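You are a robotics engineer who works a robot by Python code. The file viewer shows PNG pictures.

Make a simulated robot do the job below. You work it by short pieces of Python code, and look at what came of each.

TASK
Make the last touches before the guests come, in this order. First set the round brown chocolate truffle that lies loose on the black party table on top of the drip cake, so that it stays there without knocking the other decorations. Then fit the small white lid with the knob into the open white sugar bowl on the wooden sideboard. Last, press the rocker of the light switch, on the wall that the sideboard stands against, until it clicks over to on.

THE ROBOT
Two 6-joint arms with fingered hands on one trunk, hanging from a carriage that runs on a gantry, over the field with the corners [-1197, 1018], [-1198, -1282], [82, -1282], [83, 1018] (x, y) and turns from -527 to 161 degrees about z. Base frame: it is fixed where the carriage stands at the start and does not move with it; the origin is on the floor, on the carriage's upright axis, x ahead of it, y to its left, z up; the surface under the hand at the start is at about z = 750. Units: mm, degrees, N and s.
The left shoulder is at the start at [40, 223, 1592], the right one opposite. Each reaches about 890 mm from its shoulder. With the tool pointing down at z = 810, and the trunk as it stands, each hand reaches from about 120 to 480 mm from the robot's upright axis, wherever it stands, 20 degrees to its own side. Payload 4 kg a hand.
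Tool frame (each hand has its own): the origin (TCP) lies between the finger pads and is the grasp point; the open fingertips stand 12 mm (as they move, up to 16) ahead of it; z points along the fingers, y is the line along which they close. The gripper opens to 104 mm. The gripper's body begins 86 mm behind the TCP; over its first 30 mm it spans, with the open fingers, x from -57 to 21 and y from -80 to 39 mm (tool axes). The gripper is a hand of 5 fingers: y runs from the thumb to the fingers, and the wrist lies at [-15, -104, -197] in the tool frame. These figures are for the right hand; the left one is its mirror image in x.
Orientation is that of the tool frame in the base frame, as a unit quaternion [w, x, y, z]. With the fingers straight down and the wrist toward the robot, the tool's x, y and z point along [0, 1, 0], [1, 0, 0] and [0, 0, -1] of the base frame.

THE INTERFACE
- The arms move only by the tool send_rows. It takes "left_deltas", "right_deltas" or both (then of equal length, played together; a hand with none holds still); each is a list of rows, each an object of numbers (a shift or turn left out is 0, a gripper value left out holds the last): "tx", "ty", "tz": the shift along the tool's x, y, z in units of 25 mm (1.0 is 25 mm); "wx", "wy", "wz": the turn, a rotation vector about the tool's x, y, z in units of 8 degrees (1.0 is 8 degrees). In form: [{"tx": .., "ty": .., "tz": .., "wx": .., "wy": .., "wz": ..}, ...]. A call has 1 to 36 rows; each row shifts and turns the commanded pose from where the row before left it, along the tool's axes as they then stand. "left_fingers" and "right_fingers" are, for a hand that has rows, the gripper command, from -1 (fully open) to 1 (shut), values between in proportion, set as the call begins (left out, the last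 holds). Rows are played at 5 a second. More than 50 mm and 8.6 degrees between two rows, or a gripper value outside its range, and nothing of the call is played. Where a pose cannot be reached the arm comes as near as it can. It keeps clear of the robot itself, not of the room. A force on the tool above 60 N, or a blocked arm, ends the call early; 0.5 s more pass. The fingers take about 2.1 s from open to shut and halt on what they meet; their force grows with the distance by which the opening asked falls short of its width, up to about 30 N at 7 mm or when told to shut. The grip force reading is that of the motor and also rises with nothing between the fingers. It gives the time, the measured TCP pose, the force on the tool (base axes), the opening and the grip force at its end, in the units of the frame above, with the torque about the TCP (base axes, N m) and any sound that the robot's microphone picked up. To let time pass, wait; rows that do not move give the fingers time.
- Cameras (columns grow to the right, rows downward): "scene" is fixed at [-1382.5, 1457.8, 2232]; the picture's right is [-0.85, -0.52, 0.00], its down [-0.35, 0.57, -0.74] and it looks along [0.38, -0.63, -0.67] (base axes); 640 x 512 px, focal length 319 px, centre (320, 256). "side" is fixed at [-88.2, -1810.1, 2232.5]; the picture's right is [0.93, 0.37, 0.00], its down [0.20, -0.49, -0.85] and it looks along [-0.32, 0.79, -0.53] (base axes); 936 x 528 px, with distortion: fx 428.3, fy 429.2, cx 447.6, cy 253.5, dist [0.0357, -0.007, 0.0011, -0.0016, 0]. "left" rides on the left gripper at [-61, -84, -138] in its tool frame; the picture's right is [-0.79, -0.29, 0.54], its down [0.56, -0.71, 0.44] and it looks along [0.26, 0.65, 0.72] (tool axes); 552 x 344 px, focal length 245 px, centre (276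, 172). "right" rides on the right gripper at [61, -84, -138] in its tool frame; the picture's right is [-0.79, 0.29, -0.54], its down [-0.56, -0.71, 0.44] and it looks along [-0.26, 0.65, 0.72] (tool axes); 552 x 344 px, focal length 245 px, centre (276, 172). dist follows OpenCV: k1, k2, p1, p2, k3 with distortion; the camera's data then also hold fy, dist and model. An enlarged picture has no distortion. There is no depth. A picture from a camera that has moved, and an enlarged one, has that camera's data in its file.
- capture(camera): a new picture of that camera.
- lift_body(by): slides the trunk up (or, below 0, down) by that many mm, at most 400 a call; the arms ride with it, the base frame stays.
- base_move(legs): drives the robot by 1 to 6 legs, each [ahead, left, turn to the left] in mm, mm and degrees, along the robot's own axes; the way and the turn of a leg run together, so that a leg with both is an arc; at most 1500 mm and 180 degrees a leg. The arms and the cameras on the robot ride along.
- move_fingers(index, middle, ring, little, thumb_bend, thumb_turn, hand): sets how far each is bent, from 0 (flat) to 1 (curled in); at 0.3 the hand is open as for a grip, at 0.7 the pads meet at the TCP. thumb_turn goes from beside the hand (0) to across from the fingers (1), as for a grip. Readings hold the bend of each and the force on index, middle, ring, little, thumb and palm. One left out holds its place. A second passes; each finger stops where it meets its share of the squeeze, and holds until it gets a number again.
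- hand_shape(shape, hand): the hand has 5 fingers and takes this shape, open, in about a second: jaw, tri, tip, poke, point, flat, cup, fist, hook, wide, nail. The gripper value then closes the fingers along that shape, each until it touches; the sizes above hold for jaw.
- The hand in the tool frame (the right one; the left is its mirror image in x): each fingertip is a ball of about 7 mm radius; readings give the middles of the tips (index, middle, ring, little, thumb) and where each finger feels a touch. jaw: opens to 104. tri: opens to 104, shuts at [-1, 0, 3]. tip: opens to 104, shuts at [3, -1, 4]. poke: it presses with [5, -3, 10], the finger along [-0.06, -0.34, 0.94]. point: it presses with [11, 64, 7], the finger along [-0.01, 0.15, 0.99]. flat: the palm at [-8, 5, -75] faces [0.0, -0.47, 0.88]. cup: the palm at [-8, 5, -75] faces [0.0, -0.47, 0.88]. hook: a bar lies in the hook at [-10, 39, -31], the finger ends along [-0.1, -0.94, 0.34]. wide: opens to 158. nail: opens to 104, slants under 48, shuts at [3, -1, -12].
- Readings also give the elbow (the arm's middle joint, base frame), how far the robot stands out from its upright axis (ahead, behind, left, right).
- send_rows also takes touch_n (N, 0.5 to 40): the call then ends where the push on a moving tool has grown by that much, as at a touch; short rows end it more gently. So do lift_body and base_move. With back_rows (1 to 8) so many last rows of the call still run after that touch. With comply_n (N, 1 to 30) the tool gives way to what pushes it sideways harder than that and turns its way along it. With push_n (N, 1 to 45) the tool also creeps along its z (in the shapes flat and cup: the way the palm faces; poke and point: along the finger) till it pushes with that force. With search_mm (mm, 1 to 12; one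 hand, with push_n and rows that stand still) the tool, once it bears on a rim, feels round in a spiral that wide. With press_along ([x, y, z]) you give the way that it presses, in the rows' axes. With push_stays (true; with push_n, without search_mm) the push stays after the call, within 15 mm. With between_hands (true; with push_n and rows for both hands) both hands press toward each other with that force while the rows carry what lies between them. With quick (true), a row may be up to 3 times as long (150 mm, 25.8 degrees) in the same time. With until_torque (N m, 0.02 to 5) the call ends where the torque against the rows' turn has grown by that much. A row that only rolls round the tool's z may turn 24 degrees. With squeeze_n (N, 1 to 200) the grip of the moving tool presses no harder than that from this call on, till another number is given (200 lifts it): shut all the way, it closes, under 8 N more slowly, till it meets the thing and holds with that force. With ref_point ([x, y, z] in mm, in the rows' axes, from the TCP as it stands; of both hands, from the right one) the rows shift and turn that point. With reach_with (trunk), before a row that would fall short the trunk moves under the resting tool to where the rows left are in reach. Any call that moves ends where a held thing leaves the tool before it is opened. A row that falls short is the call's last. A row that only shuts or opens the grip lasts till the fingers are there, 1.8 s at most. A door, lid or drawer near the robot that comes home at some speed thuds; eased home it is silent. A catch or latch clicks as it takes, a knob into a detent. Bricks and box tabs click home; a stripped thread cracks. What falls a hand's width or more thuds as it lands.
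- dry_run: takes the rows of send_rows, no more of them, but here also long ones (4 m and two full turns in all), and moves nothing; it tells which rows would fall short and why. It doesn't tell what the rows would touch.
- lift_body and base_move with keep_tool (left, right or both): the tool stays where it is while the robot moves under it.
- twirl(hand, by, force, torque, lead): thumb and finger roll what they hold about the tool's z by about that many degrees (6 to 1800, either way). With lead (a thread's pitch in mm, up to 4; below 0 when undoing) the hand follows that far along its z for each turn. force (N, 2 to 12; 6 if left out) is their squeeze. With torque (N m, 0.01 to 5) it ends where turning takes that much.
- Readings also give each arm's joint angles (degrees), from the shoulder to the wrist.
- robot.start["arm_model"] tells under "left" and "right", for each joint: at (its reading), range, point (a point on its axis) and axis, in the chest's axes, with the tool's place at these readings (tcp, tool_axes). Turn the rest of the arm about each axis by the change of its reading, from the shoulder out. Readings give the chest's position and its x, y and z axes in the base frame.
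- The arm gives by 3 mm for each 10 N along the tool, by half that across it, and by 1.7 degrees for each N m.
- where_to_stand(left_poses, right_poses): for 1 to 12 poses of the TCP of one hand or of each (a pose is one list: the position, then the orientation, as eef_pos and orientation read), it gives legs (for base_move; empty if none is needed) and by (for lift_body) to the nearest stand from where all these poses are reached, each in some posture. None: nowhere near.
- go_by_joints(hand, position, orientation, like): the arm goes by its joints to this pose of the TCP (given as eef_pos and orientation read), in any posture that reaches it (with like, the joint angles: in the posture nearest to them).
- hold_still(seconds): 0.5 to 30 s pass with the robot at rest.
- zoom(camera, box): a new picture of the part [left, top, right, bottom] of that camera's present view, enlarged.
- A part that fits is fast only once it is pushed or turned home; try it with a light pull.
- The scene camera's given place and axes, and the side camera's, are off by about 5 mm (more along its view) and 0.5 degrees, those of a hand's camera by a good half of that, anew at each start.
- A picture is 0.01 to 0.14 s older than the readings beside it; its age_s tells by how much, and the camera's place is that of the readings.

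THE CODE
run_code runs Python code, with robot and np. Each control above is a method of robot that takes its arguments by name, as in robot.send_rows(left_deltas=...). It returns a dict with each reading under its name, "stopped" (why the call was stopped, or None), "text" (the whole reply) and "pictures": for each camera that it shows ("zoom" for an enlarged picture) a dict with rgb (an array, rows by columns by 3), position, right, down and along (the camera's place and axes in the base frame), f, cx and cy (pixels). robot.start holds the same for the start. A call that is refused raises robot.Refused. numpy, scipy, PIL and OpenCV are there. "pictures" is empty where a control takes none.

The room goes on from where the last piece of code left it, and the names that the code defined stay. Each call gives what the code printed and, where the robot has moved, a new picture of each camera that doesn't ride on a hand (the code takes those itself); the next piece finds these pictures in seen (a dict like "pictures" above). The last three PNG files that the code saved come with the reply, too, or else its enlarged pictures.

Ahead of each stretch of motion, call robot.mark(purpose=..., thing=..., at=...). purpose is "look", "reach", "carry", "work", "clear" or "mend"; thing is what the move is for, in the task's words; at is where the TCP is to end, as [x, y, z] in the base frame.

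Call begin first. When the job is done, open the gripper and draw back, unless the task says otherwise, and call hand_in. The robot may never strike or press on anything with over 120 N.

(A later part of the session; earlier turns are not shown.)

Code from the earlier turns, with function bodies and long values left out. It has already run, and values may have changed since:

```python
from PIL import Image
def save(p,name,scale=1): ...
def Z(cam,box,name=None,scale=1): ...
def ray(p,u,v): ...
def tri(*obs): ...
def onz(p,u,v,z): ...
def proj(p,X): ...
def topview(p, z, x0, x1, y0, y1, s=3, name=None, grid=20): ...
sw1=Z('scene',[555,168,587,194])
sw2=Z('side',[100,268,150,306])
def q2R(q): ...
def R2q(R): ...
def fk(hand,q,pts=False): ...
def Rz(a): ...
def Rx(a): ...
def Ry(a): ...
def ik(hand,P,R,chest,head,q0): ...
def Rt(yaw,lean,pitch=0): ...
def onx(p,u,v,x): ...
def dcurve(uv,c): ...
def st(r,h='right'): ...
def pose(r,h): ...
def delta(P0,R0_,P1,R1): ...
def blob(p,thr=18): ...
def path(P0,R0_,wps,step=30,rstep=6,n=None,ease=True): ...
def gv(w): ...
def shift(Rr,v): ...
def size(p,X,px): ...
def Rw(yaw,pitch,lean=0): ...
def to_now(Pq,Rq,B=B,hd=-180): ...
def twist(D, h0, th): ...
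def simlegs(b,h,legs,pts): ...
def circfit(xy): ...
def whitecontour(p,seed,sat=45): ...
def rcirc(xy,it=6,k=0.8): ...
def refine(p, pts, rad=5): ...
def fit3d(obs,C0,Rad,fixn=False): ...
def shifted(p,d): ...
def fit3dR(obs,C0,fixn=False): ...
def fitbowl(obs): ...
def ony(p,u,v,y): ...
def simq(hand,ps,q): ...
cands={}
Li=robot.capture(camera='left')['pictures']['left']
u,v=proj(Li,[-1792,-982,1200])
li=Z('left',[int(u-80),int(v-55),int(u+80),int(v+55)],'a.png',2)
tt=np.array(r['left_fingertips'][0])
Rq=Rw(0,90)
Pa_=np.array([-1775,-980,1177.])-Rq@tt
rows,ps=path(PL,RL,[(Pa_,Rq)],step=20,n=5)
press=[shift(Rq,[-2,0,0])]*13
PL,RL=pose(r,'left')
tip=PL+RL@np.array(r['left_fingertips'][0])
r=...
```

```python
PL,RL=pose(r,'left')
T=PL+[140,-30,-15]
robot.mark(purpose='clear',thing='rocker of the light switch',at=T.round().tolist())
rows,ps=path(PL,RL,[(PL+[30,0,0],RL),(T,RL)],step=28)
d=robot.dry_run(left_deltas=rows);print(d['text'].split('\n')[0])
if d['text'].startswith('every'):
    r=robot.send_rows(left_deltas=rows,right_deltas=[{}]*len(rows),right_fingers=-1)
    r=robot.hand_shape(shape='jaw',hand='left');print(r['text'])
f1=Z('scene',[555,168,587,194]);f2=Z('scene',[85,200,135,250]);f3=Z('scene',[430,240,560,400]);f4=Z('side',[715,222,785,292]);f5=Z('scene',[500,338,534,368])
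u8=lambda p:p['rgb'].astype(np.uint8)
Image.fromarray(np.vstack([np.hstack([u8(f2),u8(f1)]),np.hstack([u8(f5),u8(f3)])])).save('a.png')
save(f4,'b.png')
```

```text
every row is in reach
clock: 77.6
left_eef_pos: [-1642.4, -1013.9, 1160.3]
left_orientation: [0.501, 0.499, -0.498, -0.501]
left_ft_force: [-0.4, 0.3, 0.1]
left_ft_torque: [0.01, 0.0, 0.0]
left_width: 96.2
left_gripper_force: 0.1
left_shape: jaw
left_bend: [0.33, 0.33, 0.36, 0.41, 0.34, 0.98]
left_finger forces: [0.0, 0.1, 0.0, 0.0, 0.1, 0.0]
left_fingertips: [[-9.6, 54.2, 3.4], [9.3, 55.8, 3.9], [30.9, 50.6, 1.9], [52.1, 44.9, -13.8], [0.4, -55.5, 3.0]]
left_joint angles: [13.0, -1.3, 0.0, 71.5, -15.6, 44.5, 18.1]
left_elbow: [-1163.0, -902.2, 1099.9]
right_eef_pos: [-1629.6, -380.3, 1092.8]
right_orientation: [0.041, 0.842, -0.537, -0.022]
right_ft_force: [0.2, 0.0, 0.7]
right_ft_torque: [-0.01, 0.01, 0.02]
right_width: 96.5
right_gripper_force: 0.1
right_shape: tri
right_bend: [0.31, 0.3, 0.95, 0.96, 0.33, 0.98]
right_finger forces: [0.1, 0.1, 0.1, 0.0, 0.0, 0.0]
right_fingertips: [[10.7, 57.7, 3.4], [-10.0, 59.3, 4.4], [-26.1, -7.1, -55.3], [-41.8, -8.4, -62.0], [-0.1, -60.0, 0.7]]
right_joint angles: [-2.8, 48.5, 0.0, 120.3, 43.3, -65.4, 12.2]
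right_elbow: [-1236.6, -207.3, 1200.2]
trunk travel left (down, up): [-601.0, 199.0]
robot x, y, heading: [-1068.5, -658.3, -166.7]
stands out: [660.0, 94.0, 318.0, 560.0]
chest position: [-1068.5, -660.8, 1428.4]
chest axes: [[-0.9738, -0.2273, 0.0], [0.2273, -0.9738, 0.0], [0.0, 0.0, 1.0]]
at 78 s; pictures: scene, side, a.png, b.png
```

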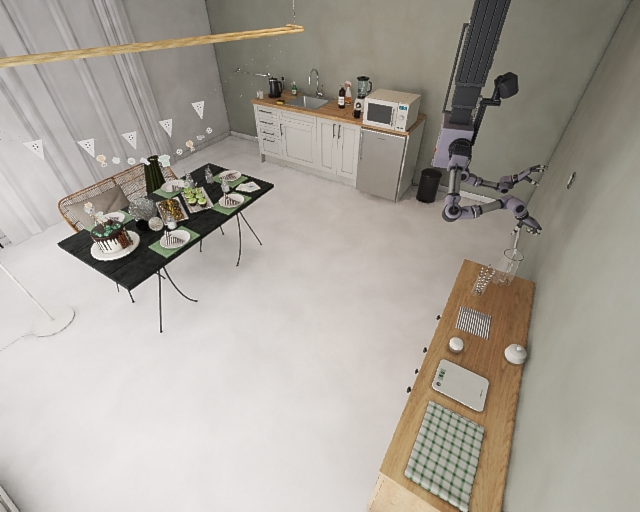

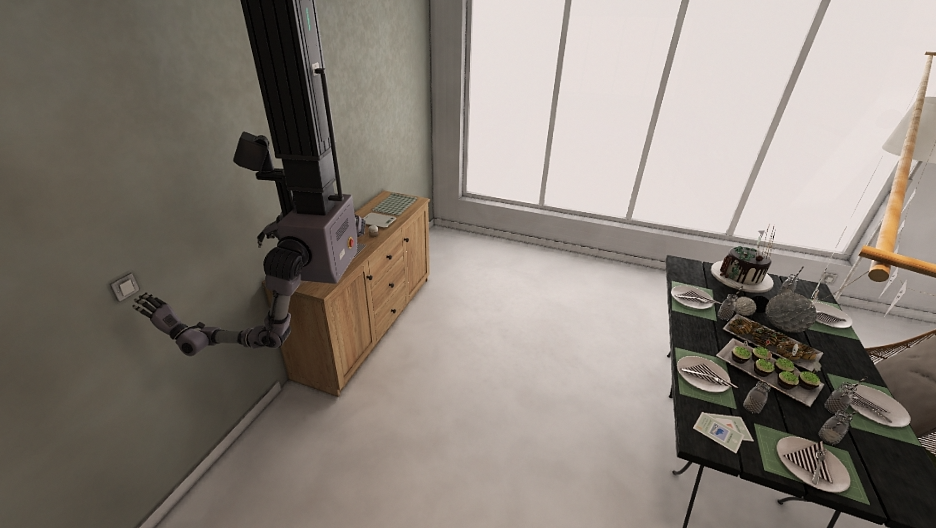

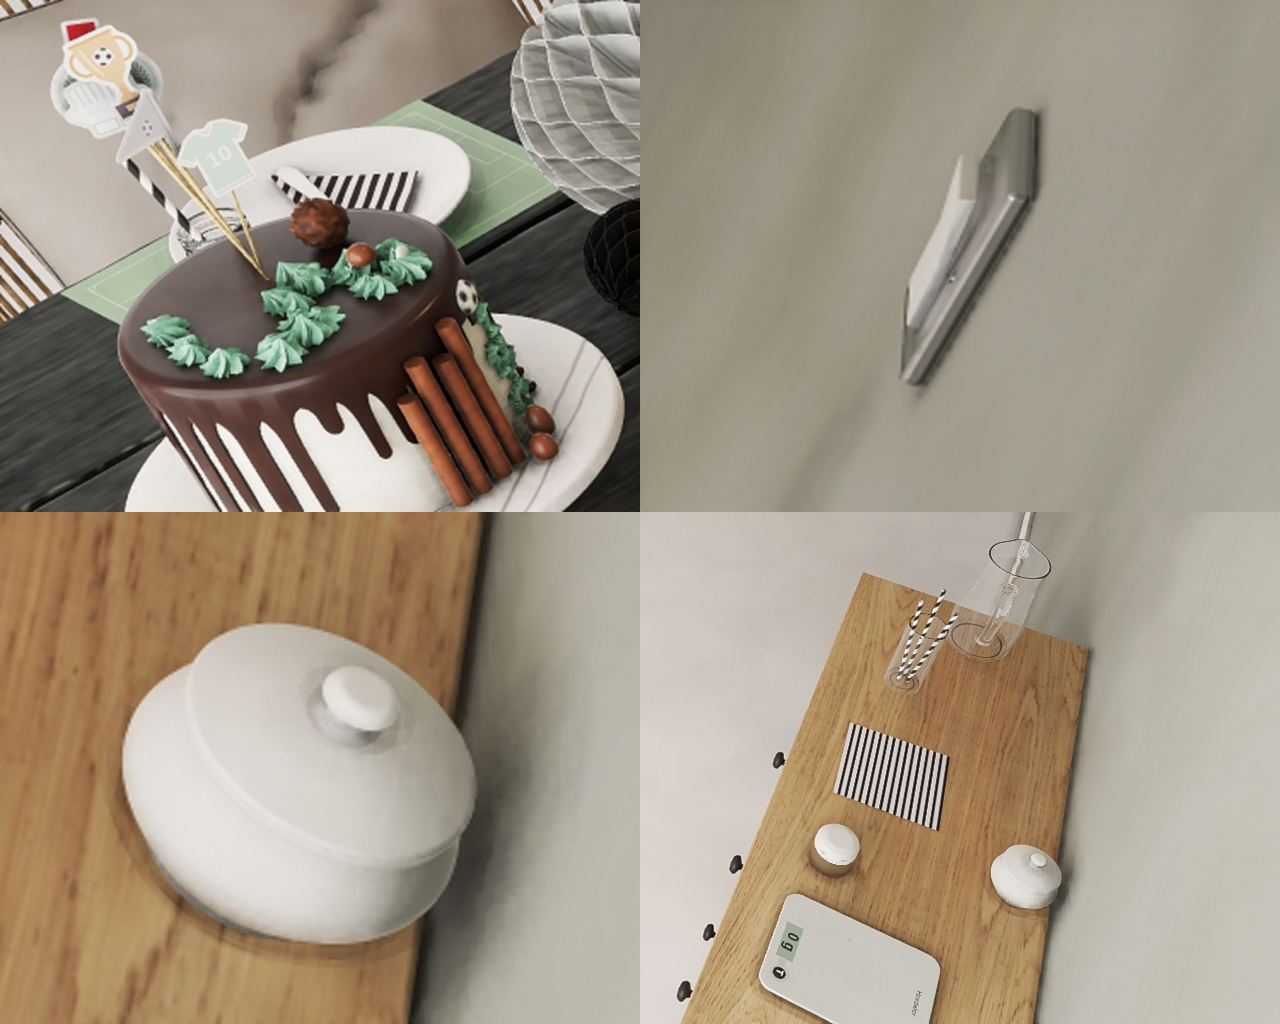

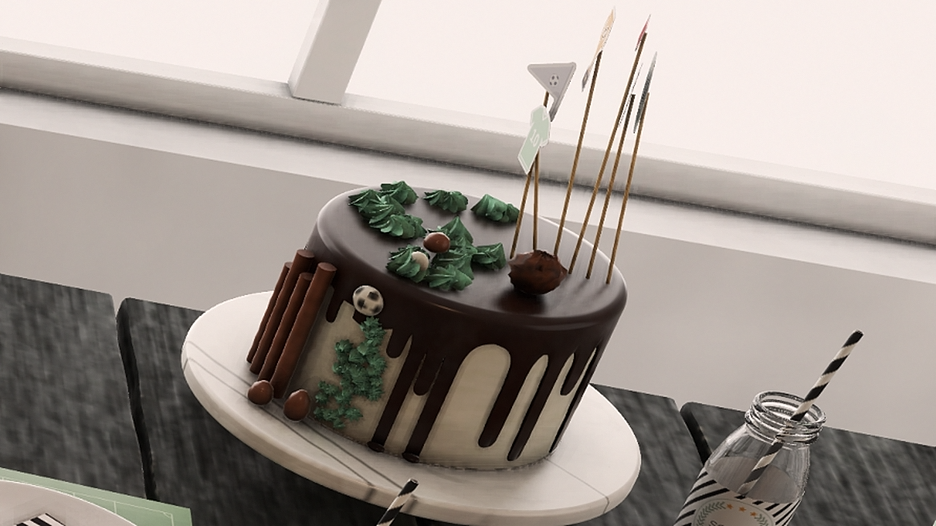

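Request:
hand_in()

```text
Handed in.
```

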